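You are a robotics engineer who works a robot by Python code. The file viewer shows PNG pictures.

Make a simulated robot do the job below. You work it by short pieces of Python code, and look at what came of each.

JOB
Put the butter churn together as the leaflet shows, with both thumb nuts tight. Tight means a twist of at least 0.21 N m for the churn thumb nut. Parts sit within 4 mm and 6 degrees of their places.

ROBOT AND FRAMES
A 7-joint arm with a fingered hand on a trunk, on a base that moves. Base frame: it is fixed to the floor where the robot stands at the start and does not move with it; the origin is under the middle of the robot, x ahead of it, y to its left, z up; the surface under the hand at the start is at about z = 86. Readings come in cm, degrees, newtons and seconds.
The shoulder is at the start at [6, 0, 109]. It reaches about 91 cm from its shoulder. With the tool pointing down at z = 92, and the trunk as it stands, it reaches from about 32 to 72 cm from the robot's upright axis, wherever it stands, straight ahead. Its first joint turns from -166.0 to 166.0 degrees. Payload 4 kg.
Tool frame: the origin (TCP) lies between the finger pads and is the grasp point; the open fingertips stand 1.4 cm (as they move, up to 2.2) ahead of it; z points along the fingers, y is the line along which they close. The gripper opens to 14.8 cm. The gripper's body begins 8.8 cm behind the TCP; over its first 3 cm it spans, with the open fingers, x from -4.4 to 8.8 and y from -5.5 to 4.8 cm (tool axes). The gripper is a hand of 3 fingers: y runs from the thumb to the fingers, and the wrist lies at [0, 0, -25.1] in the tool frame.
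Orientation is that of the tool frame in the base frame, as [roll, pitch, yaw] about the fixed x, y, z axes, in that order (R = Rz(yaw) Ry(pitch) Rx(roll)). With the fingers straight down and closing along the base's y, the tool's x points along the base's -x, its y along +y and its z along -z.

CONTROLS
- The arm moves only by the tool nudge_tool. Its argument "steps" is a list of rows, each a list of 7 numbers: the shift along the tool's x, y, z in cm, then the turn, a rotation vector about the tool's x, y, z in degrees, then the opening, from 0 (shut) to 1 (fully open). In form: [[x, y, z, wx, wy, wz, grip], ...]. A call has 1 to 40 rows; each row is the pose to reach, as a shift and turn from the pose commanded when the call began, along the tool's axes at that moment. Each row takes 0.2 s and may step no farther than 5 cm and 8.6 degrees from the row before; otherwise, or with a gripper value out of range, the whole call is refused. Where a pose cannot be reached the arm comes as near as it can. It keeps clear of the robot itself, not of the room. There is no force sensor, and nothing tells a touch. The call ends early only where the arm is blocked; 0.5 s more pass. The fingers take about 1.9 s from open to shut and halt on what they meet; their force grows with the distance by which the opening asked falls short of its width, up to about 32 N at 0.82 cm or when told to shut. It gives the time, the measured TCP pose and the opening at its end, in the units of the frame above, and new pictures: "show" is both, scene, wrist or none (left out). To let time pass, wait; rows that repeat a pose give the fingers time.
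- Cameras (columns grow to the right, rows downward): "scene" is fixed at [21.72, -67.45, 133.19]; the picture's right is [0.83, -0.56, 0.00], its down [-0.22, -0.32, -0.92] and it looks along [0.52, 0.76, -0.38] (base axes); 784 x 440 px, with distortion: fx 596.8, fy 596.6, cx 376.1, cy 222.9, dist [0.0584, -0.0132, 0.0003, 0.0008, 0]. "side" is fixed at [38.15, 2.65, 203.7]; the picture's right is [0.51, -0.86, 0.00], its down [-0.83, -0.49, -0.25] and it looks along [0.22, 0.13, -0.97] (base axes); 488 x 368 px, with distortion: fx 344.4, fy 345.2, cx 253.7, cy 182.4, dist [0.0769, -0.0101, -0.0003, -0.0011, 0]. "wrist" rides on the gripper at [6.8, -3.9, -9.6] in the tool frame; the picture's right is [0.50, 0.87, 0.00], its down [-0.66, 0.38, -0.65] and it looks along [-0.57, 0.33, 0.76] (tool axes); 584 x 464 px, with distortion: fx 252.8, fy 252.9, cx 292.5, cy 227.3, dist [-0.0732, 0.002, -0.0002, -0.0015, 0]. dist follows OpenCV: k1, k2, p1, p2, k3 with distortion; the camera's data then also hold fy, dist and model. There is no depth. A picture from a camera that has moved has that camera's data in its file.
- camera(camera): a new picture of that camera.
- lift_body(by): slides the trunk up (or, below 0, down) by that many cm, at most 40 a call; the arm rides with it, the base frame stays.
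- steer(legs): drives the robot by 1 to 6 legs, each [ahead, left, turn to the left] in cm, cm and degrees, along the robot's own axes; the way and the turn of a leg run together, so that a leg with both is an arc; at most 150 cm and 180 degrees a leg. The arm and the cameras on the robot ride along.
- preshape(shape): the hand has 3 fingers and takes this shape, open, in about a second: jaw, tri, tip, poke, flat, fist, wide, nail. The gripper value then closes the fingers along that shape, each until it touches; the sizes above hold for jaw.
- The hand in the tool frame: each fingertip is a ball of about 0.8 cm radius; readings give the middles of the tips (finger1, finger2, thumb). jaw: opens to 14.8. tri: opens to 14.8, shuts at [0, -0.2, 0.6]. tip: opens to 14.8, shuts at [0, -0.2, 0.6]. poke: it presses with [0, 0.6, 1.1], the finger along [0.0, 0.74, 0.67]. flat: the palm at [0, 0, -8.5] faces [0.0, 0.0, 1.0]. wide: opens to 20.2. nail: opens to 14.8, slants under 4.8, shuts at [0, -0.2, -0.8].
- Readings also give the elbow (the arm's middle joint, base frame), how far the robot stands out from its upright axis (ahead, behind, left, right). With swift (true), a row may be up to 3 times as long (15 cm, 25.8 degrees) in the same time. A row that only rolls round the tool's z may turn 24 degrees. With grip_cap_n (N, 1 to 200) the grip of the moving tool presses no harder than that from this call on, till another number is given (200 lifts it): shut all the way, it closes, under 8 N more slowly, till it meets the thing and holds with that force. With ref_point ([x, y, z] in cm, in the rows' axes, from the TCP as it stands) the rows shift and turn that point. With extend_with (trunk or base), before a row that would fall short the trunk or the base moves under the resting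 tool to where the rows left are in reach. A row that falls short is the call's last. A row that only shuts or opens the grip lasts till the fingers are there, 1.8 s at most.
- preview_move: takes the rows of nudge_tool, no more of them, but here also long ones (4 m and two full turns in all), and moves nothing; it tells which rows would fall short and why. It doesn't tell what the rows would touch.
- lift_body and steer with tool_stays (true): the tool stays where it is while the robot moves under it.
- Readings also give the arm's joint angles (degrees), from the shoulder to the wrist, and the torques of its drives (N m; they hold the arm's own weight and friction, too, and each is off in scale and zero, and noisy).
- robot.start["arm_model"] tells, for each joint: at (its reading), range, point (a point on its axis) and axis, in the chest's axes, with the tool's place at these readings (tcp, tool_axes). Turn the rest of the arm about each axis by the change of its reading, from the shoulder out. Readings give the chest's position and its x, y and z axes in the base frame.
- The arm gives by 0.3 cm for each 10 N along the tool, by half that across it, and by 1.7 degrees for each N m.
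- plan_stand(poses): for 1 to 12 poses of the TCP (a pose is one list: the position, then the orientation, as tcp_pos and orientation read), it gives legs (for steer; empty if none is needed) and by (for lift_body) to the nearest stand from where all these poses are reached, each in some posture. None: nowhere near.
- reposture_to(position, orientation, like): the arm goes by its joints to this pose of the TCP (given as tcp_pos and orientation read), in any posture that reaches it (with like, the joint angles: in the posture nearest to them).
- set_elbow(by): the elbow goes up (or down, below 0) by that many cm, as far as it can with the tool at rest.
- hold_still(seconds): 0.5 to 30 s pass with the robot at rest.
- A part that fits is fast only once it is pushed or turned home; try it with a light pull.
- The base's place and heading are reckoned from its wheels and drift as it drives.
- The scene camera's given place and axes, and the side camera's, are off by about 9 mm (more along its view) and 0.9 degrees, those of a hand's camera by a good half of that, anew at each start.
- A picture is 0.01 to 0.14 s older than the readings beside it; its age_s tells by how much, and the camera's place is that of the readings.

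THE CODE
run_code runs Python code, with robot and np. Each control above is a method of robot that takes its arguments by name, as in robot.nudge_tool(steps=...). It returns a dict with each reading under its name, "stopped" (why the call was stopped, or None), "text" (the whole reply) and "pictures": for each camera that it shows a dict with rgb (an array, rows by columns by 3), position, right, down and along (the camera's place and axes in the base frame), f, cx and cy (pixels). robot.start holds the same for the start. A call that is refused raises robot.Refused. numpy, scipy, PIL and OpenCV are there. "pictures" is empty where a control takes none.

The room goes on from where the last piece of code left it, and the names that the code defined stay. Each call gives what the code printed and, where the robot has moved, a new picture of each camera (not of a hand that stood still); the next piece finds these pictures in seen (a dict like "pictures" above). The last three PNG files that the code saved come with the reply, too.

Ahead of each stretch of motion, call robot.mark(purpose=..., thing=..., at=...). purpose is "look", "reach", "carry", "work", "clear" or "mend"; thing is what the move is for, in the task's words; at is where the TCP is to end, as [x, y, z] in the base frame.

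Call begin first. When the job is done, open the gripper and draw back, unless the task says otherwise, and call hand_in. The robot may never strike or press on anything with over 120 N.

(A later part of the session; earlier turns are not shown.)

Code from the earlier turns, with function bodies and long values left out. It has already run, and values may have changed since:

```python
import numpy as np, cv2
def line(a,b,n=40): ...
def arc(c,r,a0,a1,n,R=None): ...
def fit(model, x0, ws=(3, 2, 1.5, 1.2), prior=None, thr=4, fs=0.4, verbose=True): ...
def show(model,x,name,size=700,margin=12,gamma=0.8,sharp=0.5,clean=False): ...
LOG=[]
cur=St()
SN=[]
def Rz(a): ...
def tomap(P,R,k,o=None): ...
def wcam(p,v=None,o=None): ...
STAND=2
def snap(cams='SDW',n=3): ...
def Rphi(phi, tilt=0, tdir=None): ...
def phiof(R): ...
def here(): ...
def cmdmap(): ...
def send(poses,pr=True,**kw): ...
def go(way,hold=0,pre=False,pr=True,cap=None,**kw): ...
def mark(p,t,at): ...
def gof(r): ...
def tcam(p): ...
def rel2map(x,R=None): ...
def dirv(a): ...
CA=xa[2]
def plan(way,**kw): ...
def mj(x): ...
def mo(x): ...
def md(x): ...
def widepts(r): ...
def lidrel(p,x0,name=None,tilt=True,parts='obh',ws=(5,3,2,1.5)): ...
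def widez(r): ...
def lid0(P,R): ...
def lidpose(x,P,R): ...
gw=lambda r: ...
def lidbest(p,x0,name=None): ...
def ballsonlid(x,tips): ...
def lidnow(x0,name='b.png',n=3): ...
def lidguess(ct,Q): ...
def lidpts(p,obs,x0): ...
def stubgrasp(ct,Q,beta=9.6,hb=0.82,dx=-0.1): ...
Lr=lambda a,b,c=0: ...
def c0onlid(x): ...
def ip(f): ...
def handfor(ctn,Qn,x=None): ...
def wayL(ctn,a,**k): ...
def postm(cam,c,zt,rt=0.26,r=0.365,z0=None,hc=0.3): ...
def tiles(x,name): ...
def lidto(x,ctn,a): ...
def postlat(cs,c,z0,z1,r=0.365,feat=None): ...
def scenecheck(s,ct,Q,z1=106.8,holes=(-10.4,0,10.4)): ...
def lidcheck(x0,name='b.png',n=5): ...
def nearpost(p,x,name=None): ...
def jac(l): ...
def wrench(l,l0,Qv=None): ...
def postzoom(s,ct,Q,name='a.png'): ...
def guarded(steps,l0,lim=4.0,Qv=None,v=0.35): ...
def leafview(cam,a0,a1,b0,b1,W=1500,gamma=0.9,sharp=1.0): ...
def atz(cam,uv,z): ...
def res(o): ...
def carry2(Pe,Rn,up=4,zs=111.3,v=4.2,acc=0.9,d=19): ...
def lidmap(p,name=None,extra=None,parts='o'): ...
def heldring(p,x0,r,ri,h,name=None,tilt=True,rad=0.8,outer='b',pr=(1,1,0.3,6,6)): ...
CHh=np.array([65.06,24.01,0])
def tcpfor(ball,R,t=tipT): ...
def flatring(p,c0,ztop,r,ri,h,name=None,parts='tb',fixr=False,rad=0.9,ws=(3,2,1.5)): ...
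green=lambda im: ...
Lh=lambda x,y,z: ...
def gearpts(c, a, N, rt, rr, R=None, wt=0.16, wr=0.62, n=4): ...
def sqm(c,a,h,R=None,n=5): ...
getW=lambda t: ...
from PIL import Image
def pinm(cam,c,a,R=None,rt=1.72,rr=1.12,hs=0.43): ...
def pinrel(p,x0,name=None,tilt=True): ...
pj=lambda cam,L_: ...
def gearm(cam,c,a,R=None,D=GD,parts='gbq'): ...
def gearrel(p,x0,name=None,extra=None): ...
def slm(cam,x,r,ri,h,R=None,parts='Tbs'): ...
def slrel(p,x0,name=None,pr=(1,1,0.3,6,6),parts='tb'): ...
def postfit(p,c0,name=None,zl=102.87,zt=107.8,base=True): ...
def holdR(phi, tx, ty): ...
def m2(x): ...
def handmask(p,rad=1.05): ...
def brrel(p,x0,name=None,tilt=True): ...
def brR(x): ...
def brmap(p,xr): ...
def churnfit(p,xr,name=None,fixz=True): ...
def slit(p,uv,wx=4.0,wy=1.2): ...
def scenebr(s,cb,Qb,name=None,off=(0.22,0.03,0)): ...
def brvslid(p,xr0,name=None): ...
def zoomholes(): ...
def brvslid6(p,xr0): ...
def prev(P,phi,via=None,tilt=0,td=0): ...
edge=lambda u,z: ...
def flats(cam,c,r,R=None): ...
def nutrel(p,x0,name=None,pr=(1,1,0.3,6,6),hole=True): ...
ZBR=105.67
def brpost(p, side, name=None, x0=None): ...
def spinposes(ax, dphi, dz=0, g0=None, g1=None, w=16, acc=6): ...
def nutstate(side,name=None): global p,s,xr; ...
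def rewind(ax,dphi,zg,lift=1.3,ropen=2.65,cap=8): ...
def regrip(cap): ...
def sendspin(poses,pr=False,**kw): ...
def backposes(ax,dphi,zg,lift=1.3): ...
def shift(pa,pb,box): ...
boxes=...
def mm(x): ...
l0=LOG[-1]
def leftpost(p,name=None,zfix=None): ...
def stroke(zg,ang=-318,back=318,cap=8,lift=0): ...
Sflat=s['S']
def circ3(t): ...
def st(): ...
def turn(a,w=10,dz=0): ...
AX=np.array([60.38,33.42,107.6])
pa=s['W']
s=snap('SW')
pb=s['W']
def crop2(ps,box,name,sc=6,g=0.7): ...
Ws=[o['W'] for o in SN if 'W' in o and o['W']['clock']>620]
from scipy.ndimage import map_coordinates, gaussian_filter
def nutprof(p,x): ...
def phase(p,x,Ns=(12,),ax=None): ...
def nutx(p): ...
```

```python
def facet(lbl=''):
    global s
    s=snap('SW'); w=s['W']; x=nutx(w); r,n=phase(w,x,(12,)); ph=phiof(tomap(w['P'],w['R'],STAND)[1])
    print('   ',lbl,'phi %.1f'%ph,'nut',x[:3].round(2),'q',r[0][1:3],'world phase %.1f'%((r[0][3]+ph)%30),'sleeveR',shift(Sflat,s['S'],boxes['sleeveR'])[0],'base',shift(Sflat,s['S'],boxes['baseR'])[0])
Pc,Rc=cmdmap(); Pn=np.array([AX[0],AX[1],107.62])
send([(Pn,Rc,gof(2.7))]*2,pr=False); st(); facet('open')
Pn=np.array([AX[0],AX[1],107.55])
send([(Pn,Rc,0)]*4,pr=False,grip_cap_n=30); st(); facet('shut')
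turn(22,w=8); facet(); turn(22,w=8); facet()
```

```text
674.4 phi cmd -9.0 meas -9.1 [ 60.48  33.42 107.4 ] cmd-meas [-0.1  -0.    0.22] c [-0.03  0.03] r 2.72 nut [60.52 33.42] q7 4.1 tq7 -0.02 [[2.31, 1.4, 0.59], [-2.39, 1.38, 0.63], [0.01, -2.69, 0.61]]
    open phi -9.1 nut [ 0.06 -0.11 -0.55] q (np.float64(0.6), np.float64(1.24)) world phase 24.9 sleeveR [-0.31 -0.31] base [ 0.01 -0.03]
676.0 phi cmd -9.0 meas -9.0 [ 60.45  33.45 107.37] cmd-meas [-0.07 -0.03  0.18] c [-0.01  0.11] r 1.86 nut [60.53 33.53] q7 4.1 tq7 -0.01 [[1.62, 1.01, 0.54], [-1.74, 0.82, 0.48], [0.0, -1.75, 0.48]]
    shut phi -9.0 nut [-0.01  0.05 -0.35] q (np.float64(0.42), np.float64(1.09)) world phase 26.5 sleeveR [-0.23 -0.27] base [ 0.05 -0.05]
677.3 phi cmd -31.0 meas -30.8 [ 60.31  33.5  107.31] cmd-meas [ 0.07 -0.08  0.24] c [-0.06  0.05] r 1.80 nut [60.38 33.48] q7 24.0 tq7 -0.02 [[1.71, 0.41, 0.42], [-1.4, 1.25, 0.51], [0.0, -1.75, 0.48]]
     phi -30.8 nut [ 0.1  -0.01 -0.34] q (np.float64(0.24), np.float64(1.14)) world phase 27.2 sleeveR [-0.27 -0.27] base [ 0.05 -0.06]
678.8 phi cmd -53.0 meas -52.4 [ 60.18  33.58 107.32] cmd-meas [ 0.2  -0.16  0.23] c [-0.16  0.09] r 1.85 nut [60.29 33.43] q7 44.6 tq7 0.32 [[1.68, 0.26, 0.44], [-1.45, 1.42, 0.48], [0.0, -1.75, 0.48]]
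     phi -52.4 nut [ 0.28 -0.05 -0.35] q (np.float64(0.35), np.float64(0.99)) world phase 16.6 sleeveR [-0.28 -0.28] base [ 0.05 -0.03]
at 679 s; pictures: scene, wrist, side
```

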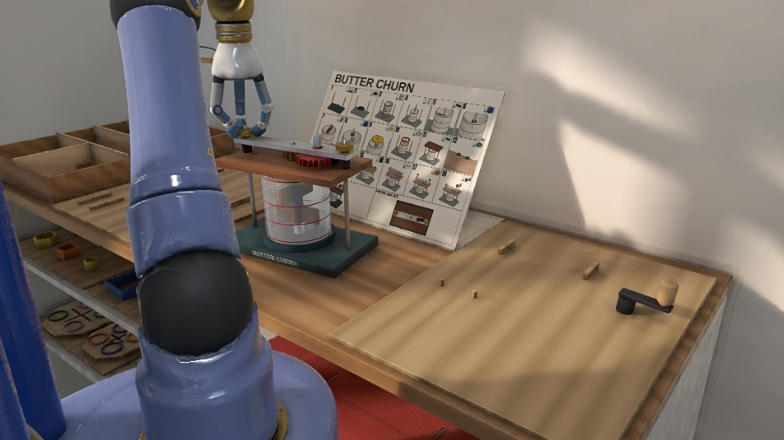

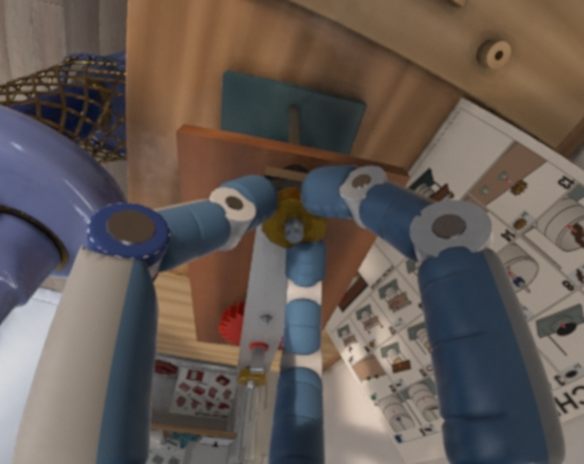

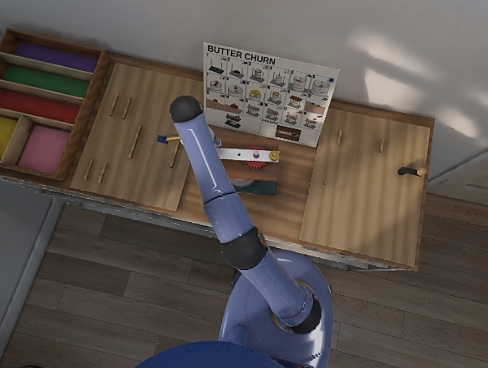

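```python
turn(18,w=8); facet()
```

```text
679.9 phi cmd -71.0 meas -70.3 [ 59.84  34.57 107.36] cmd-meas [ 0.54 -1.15  0.19] c [-3.28  1.02] r 3.48 nut [60.26 31.16] q7 62.2 tq7 0.01 [[0.19, 0.77, 0.04], [-0.97, -1.58, -0.62], [-0.03, -0.22, -0.34]]
     phi -70.3 nut [ 3.41 -0.69 -0.2 ] q (np.float64(0.0), np.float64(0.0)) world phase 27.7 sleeveR [0.62 0.09] base [1.17 0.66]
at 680 s; pictures: scene, wrist, side
```

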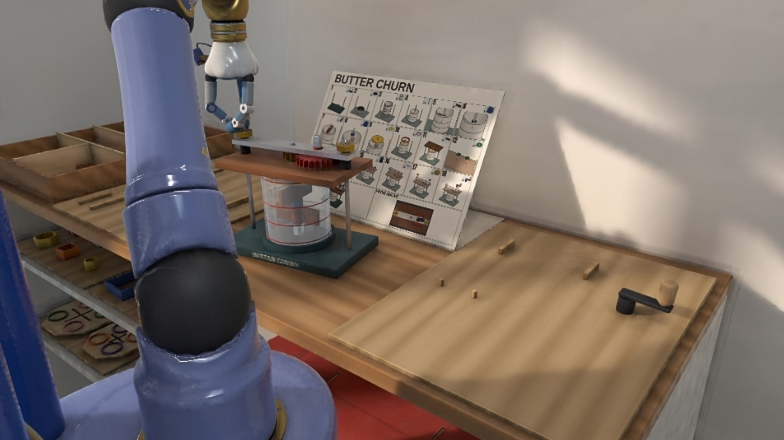

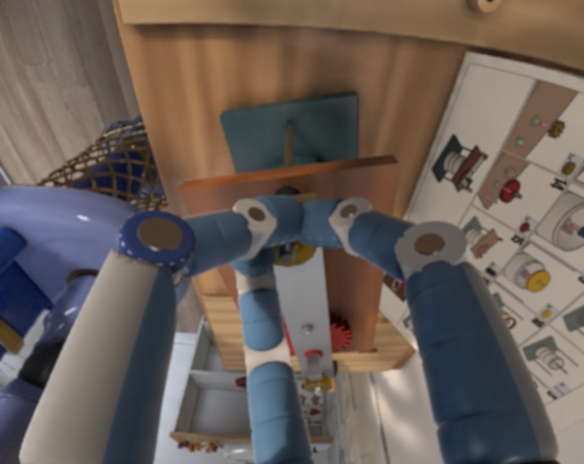

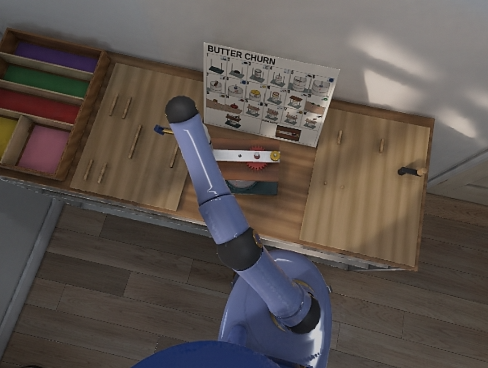

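```python
print(cur.r['text'])
print(wrench(LOG[-1],l0)); print(wrench(LOG[-1],LOG[-2]),wrench(LOG[-2],LOG[-4]))
s=snap('SDW')
crop2([s['W']],(190,140,400,330),'c.png',sc=5,g=0.7)
crop2([Sflat,s['S']],(195,70,385,285),'d.png',sc=4,g=0.8)
for k,b in boxes.items(): print(k,shift(Sflat,s['S'],b))
print(here()[0],cmdmap()[0])
```

```text
clock: 679.9
tcp_pos: [61.41, 34.89, 107.36]
orientation: [-180.0, -0.3, 79.9]
width: 1.92
shape: jaw
fingertips: [[0.19, 0.77, 0.04], [-0.97, -1.58, -0.62], [-0.03, -0.22, -0.34]]
joint angles: [-64.1, 35.0, -34.3, 59.1, 19.2, 90.4, 62.2]
joint torques: [9.31, -16.16, -9.86, -1.63, -5.64, 3.17, 0.01]
elbow: [42.56, 8.14, 128.97]
joints allow a turn about the tool's z of: [120.0, -250.0]
trunk travel left (down, up): [-46.4, 12.6]
robot x, y, heading: [31.48, -14.86, 17.1]
stands out: [48.5, 31.3, 49.5, 27.9]
chest position: [31.47, -14.53, 102.75]
chest axes: [[0.9566, 0.2914, -0.0004], [-0.2914, 0.9566, -0.0029], [-0.0005, 0.0029, 1.0]]
(array([-9.6, 24.5, -0.5]), array([0.03, 0.13, 0.05]))
(array([-5.9, 22.4,  4.8]), array([ 0.18,  0.29, -0.31])) (array([-2.8,  6.4, -2.2]), array([-0.14, -0.06,  0.33]))
baseR (array([1.15, 0.66], dtype=float32), 0.988)
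baseF (array([0.73, 1.48], dtype=float32), 0.866)
lidcorner (array([0.34, 0.15], dtype=float32), 0.905)
lidback (array([0.09, 0.03], dtype=float32), 0.988)
sleeveR (array([0.61, 0.11], dtype=float32), 0.986)
brL (array([-1.63,  1.42], dtype=float32), 0.758)
topL (array([ 5.21, -1.98], dtype=float32), 0.47)
leaf (array([-0.04, -0.05], dtype=float32), 0.971)
[ 59.691  34.676 107.4  ] [ 60.38  33.42 107.55]
at 680 s; pictures: c.png, d.png
```

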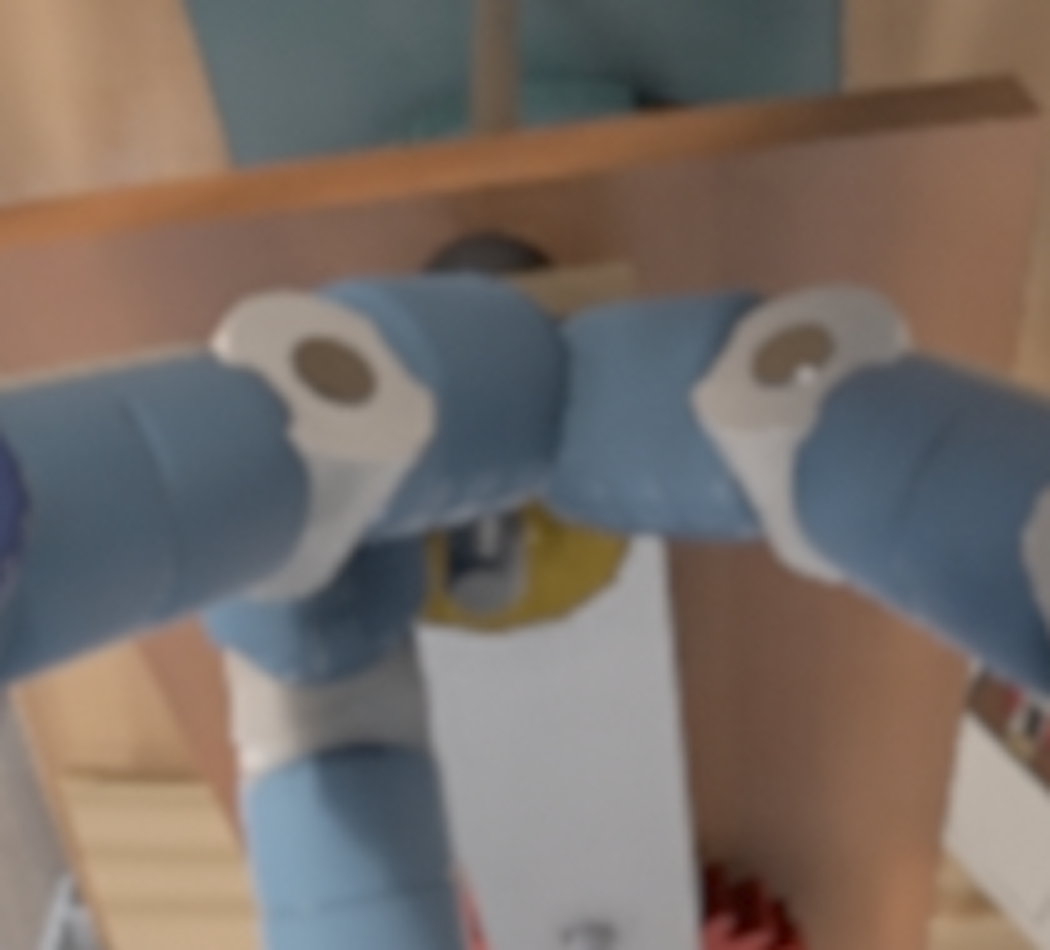

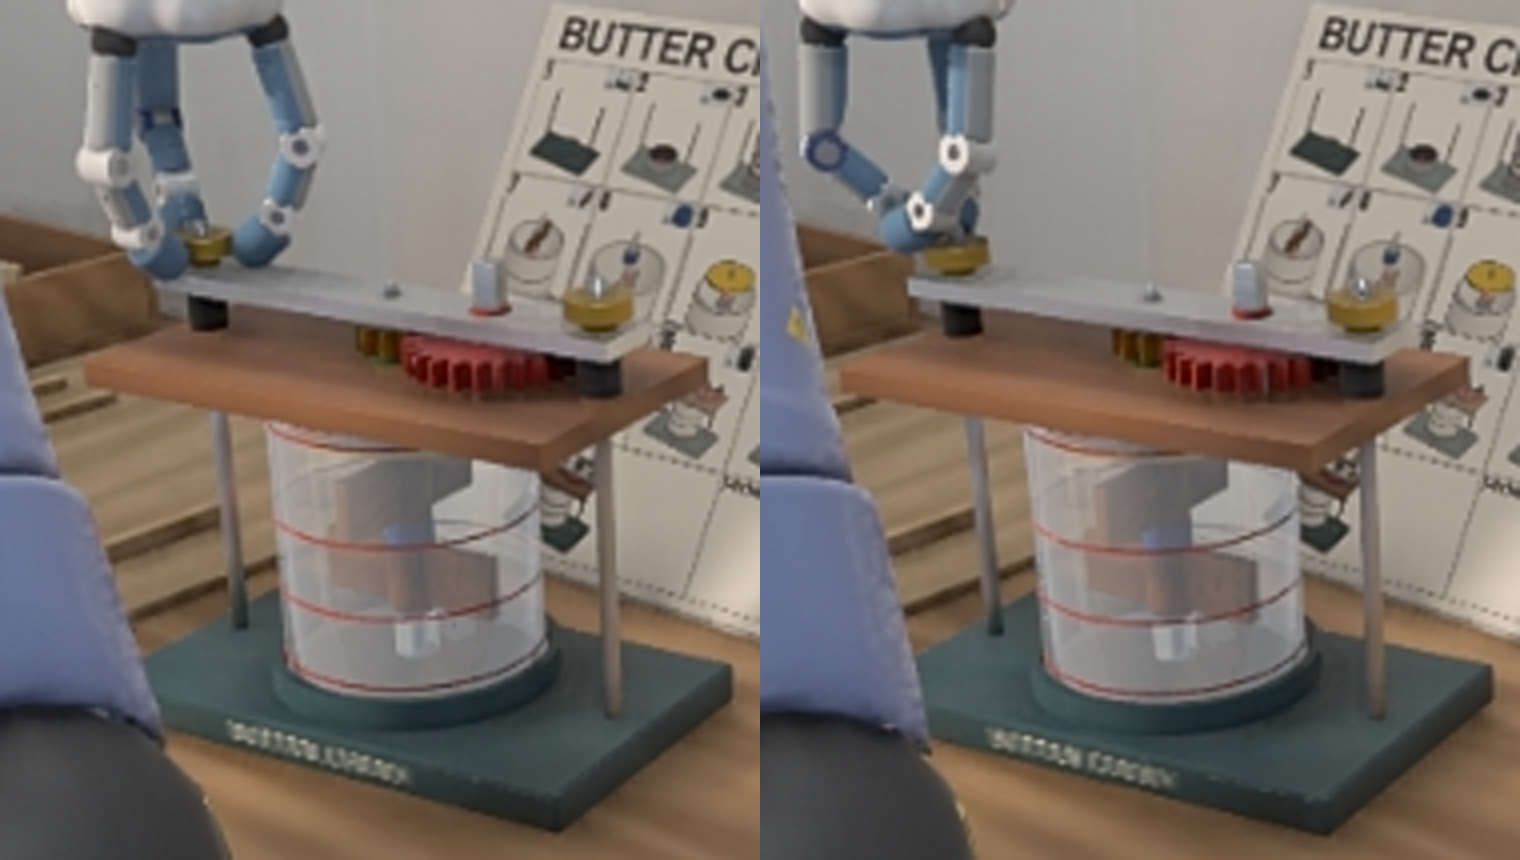

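```python
mark('mend','left thumb nut',[AX[0],AX[1],109.3])
Pc,Rc=cmdmap()
send([(np.array([60.1,33.95,107.6]),Rc,gof(1.4)),(np.array([60.1,33.95,107.8]),Rc,gof(2.1)),(np.array([60.15,33.85,108.3]),Rc,gof(2.8)),(np.array([60.25,33.6,108.9]),Rc,gof(3.0)),(np.array([60.3,33.45,109.3]),Rc,gof(3.0))],pr=False,grip_cap_n=8); st()
print(wrench(LOG[-1],l0))
s=snap('SDW')
crop2([s['W']],(190,120,400,310),'c.png',sc=5,g=0.7)
crop2([Sflat,s['S']],(195,70,385,285),'d.png',sc=4,g=0.8)
for k,b in boxes.items(): print(k,shift(Sflat,s['S'],b))
```

```text
681.6 phi cmd -71.0 meas -71.0 [ 60.26  33.47 109.06] cmd-meas [ 0.04 -0.02  0.24] c [-0.12  0.09] r 3.08 nut [60.32 33.34] q7 62.8 tq7 -0.02 [[2.62, 1.5, 0.58], [-2.75, 1.68, 0.7], [-0.02, -2.99, 0.56]]
(array([-0.7,  1.2, -0.4]), array([-0.11, -0.13,  0.02]))
baseR (array([1.14, 0.67], dtype=float32), 0.989)
baseF (array([0.68, 1.46], dtype=float32), 0.874)
lidcorner (array([0.38, 0.16], dtype=float32), 0.919)
lidback (array([0.1 , 0.03], dtype=float32), 0.988)
sleeveR (array([0.67, 0.05], dtype=float32), 0.987)
brL (array([-1.63,  1.48], dtype=float32), 0.779)
topL None
leaf (array([0.06, 0.  ], dtype=float32), 0.952)
at 682 s; pictures: scene, wrist, side, c.png, d.png
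```

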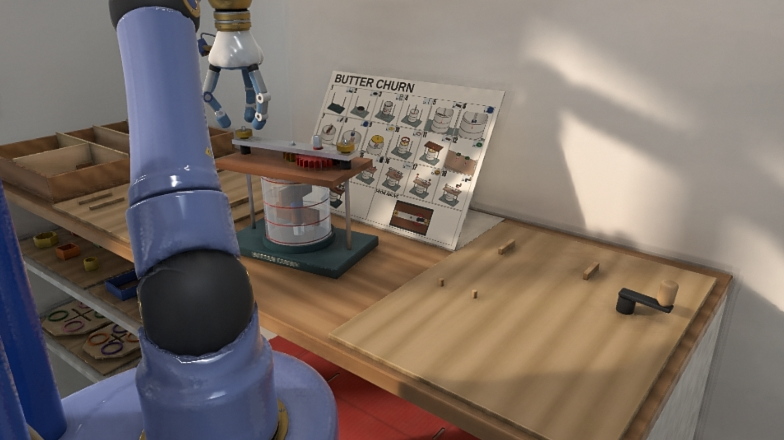

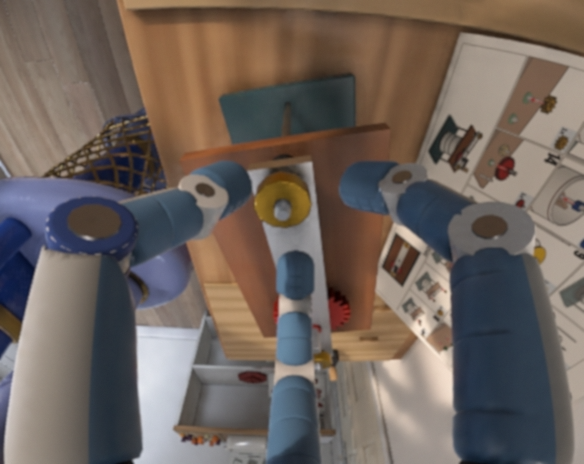

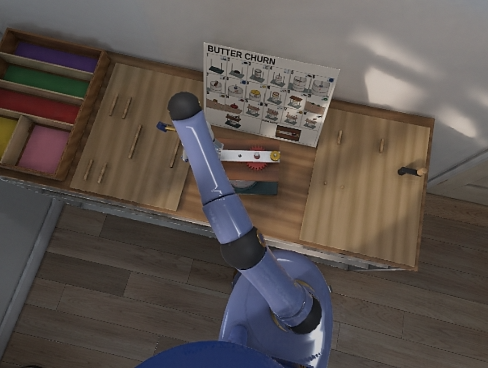

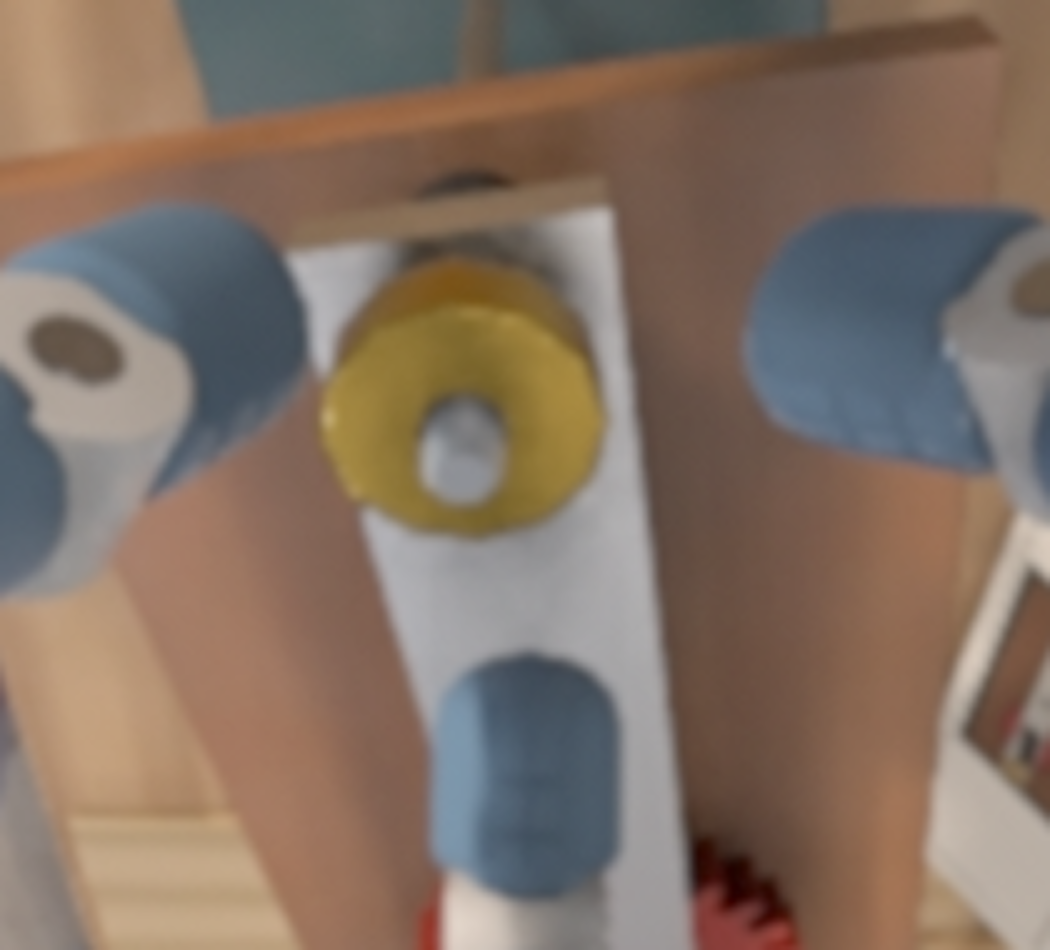

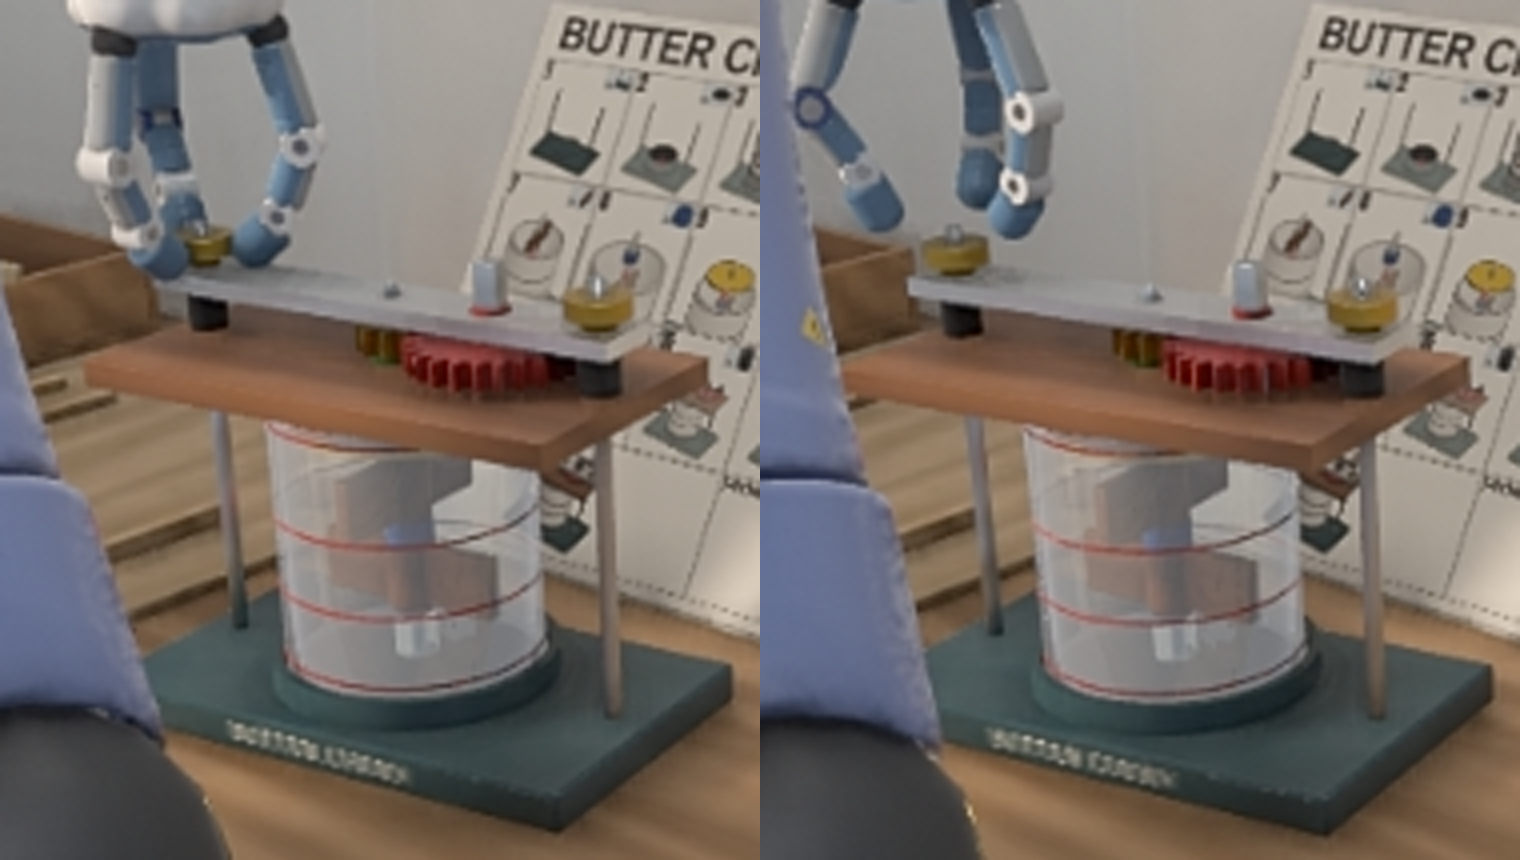

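```python
p=s['W']; Ph,Rh=here(); print(Ph,phiof(Rh))
xr=nutrel(p,np.array([0.2,-0.6,-2.05,0,0]),'c.png',pr=(1,1,0.5,0.3,0.3)); print('nut',rel2map(xr[:3],Rh)+Ph if False else Ph+Rz(phiof(Rh))@xr[:3])
r,n=phase(p,xr,(12,)); print(r,n,(r[0][3]+phiof(Rh))%30)
```

```text
[ 60.183  33.58  109.208] -71.03698956372554
fit [  0.32   -0.603  -2.291  -0.108 -19.913] sd [0.025 0.007 0.035 0.377 0.913] med 0.33 n 93 / 144
nut [ 59.716  33.081 106.917]
[(12, np.float64(1.04), np.float64(1.32), np.float64(29.0))] 115 17.96301043627446
at 682 s; pictures: c.png
```

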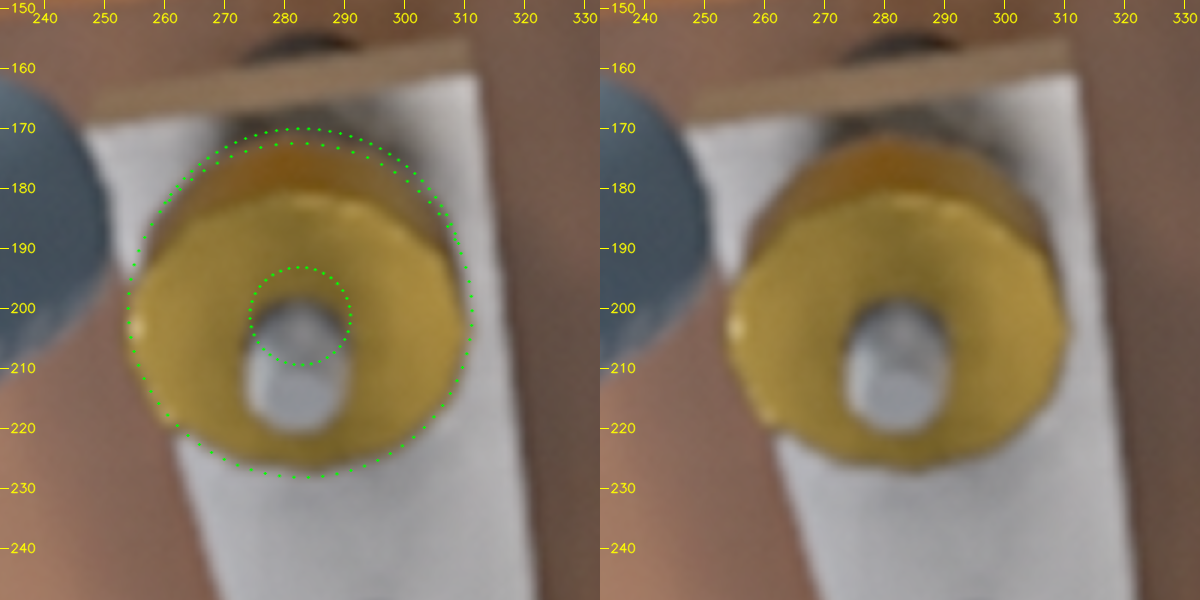

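```python
def nutfit(p,x0,name=None,pz=0.3,al0=None):
    ct=tcam(p); handmask(p,0.85)
    def mm(x):
        c=np.array(x[:3]); th=np.arange(0,360,3.); o=[]
        def poly(th,dz):
            a=(th-x[3])%30-15; r=1.475*np.cos(np.pi/12)/np.cos(np.radians(a)); return c+np.c_[r*np.cos(np.radians(th)),r*np.sin(np.radians(th)),np.full(len(th),dz)]
        return [(ct,poly(th,0)),(ct,poly(np.arange(115,246,3.),-0.85)),(ct,arc(c,0.425,np.radians(110),np.radians(250),10))]
    best=None
    for al in ([0,10,20] if al0 is None else [al0]):
        x=fit(mm,[*x0[:3],al],ws=(3,2,1.5,1.2),thr=3,prior=[1,1,pz,20],verbose=False)
        E=fit.E; sc=sum((np.log1p((((ct.proj(k[1])-e)*n).sum(1)/0.3)**2)*w).sum() for k,(e,n,w) in zip(mm(x),E))/sum(e[2].sum() for e in E)
        if best is None or sc<best[0]: best=(sc,x)
    x=best[1]
    if name: show(mm,x,name,600,margin=20,clean=True,gamma=0.7)
    return x,best[0]
x,sc=nutfit(p,[0.32,-0.6,-2.1],'c.png'); NL=Ph+Rz(phiof(Rh))@x[:3]; print(x.round(2),sc,'nut',NL.round(2),'phase',(x[3]+phiof(Rh))%30)
cw=wcam(p); handmask(p,1.0)
def brfit(p,c0,a0,name=None):
    cw=wcam(p); handmask(p,1.0)
    def mm(x):
        Q=Rz(x[3]); c=np.array(x[:3]); Lp=lambda a,b,z=0:c+Q@np.array([a,b,z]); o=[]
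        for sg in (-1,1): o.append(line(Lp(-11.92,sg*1.70),Lp(11.92,sg*1.70),90)[1:-1])
        for sg in (-1,1): o.append(line(Lp(sg*11.92,-1.7),Lp(sg*11.92,1.7),16)[1:-1])
        return [(cw,k) for k in o]
    x=fit(mm,[c0[0],c0[1],ZBR,a0],ws=(4,3,2,1.5,1.2),thr=3,prior=[1,1,0.1,2])
    if name: show(mm,x,name,900,margin=10)
    return x
xb=brfit(p,NL[:2]+10.4*dirv(-61.8)[:2],-61.8,'d.png'); print('posts',np.array(xb[:2])-10.4*dirv(xb[3])[:2],np.array(xb[:2])+10.4*dirv(xb[3])[:2])
for w in Ws[-1:]+[o['W'] for o in SN if 'W' in o and 674<o['W']['clock']<679]:
    x_,sc=nutfit(w,nutx(w)); ph=phiof(tomap(w['P'],w['R'],STAND)[1]); print(w['clock'],x_.round(2),round(sc,2),round((x_[3]+ph)%30,1))
```

```text
[ 0.45 -0.6  -2.09  4.48] 0.744968726666598 nut [ 59.76  32.96 107.12] phase 23.44201632712692
fit [ 64.696  23.823 105.808 -61.776] sd [0.009 0.017 0.027 0.042] med 0.15 n 126 / 204
posts [59.778 32.987] [69.615 14.66 ]
672.9 [-0.3  -0.23 -0.28  5.42] 0.66 26.9
674.4 [-0.06 -0.11 -0.4   5.57] 0.59 26.4
676.0 [-0.07  0.05 -0.27  4.65] 0.57 25.6
677.3 [ 0.06 -0.02 -0.28 -2.79] 0.47 26.4
678.8 [ 0.2  -0.05 -0.27 10.73] 0.63 18.3
at 682 s; pictures: c.png, d.png
```

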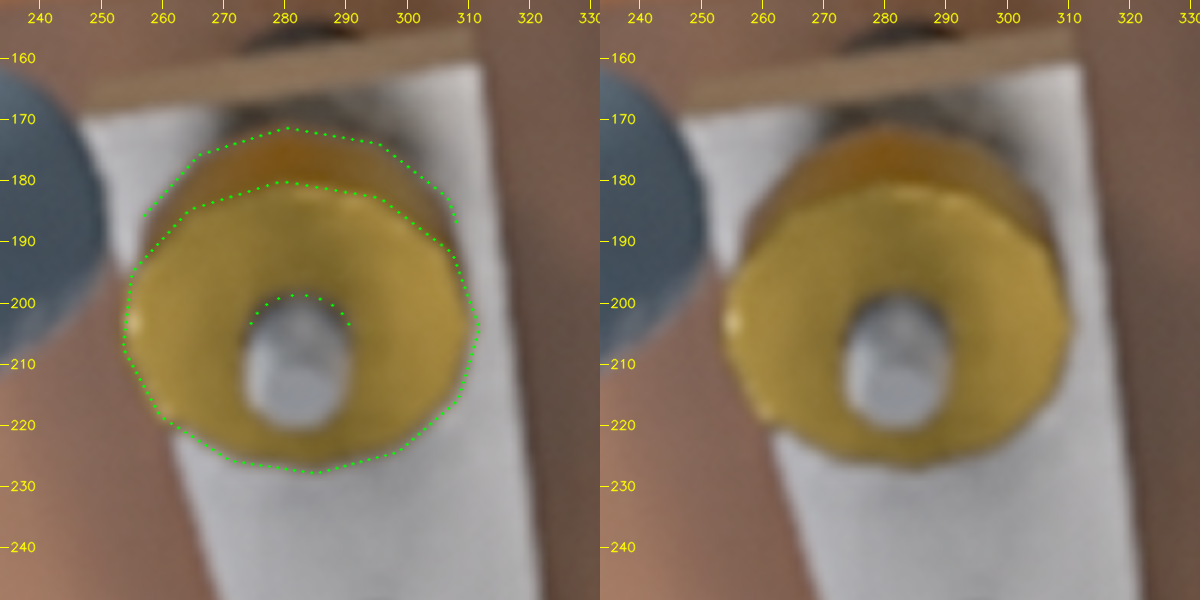

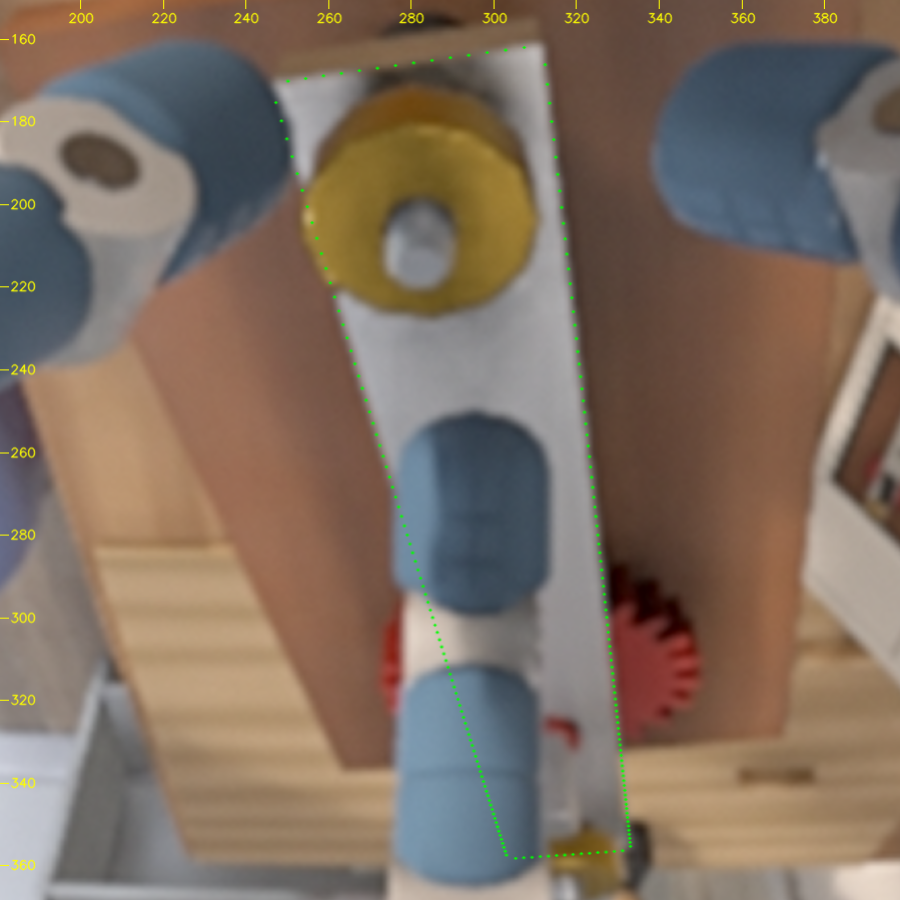

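```python
CHold=np.array(CHh).copy(); CAold=CA
NLm=NL.copy(); BA=xb[3]; CHn=np.array(xb[:2]); NRm=CHn+10.4*dirv(BA)[:2]
Pc,Rc=cmdmap(); tg=np.array([NRm[0]+0.05,NRm[1]-0.08,109.2])
way=[dict(P=np.array([Pc[0]+1.0,Pc[1]-2.0,110.6])),dict(P=np.array([tg[0]-0.8,tg[1]+1.6,110.6]),R=Rphi(-27),g=gof(2.8)),dict(P=tg,R=Rphi(-27))]
ps=plan(way,v=2.6,acc=0.9)
for P,R,g in ps: print(P.round(1),round(phiof(R)),round(g,2))
go(way,pre=True,v=2.6,acc=0.9)
```

```text
[ 60.7  32.7 109.8] -71 0.3
[ 61.4  31.3 110.5] -71 0.3
[ 62.4  29.2 110.6] -65 0.29
[ 63.5  27.  110.6] -58 0.29
[ 64.6  24.8 110.6] -52 0.29
[ 65.7  22.7 110.6] -46 0.28
[ 66.7  20.5 110.6] -39 0.28
[ 67.8  18.3 110.6] -33 0.27
[ 68.8  16.3 110.4] -27 0.27
[ 69.4  15.1 109.7] -27 0.27
[ 69.7  14.6 109.2] -27 0.27
11 every row is in reach
fingertips at the last pose, as now bent (base frame): [[71.1, 18.0, 108.4], [74.2, 13.7, 108.4], [68.8, 13.4, 108.4]]
at 682 s; pictures: scene, wrist, side
```

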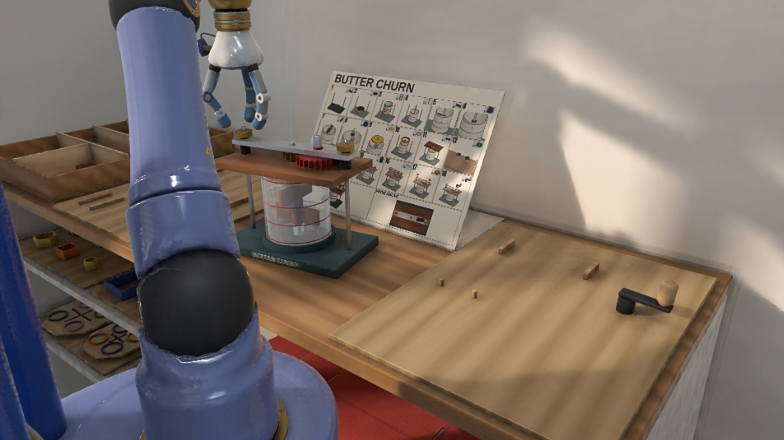

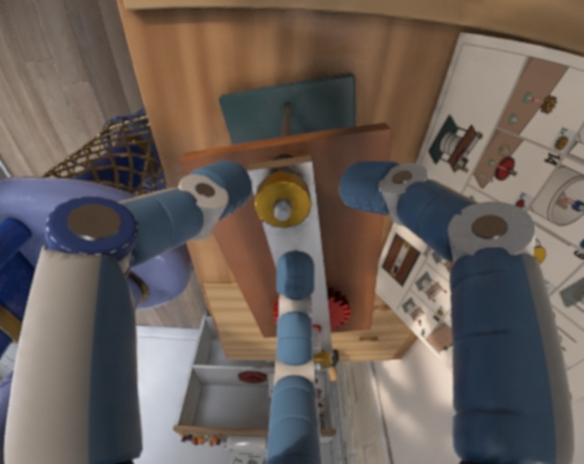

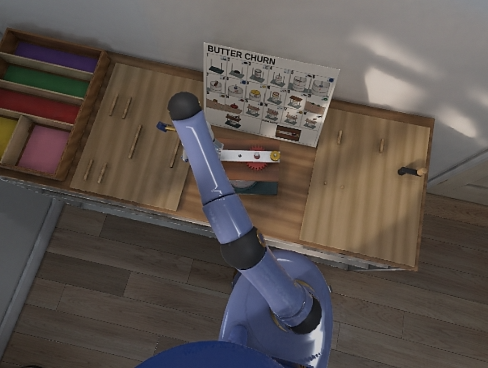

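```python
mark('reach','right thumb nut',[tg[0],tg[1],107.45])
go(way,v=2.6,acc=0.9,pr=False); st()
s=snap('SW'); p=s['W']; Ph,Rh=here(); Sflat=s['S']
x,sc=nutfit(p,[0,0,-2.05],'c.png'); NR=Ph+Rz(phiof(Rh))@x[:3]; print(x.round(2),sc,'nut',NR.round(2),'phase',(x[3]+phiof(Rh))%30,'here',Ph.round(2),'cmd',cmdmap()[0])
xb=brfit(p,NR[:2]-10.4*dirv(-61.8)[:2],-61.8,'d.png')
```

```text
684.3 phi cmd -27.0 meas -26.9 [ 69.65  14.62 109.14] cmd-meas [ 0.01 -0.04  0.06] c [-0.03  0.04] r 2.78 nut [69.7  14.62] q7 -1.3 tq7 0.01 [[2.38, 1.42, 0.57], [-2.48, 1.35, 0.66], [-0.03, -2.74, 0.58]]
[-0.15 -0.08 -1.83  6.  ] 0.709314311210353 nut [ 69.42  14.64 107.22] phase 9.026884111256617 here [ 69.59  14.64 109.05] cmd [ 69.665  14.58  109.2  ]
fit [ 64.256  23.74  105.627 -58.853] sd [0.039 0.036 0.063 0.189] med 0.21 n 26 / 204
at 684 s; pictures: scene, wrist, side, c.png, d.png
```

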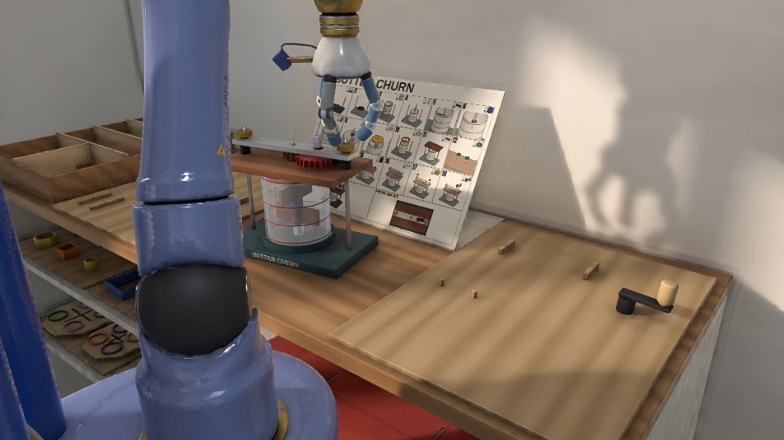

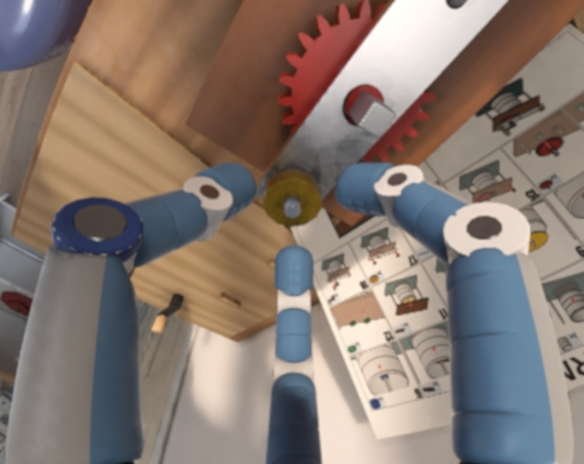

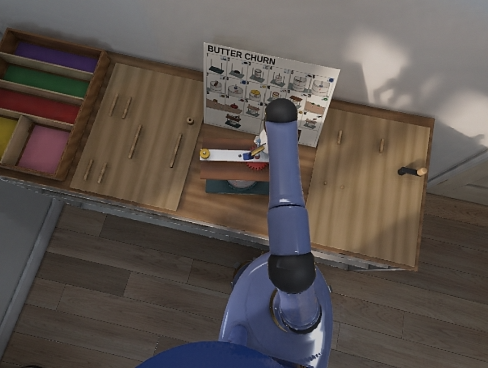

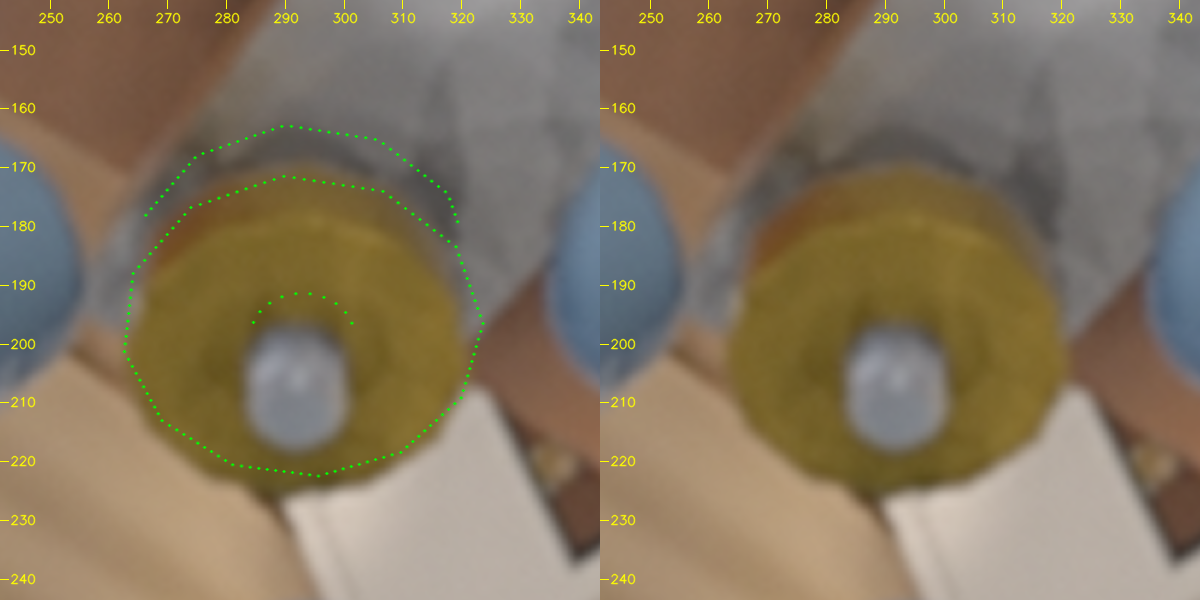

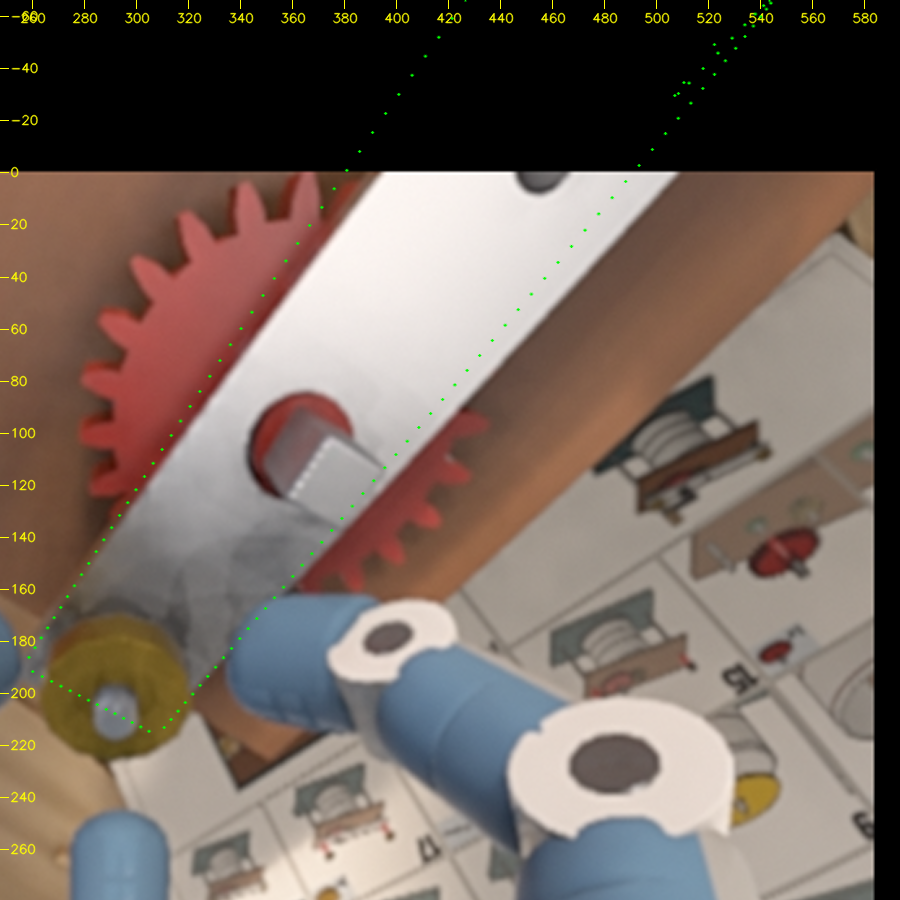

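```python
x,sc=nutfit(p,[0.3,-0.1,-2.1],'c.png'); NR=Ph+Rz(phiof(Rh))@x[:3]; print(x.round(2),sc,'nut',NR.round(2),'phase',(x[3]+phiof(Rh))%30,'here',Ph.round(2),'cmd',cmdmap()[0])
xb=brfit(p,NR[:2]-10.4*dirv(-61.8)[:2],-61.8,'d.png'); print(np.array(xb[:2])+10.4*dirv(xb[3])[:2])
psq1=p
```

```text
[ 0.29 -0.11 -2.05 -3.59] 0.6323134800271408 nut [ 69.8   14.41 107.  ] phase 29.433096373854998 here [ 69.59  14.64 109.05] cmd [ 69.665  14.58  109.2  ]
fit [ 65.021  23.445 105.584 -61.84 ] sd [0.02  0.02  0.025 0.083] med 0.2 n 72 / 204
[69.929 14.276]
at 684 s; pictures: c.png, d.png
```

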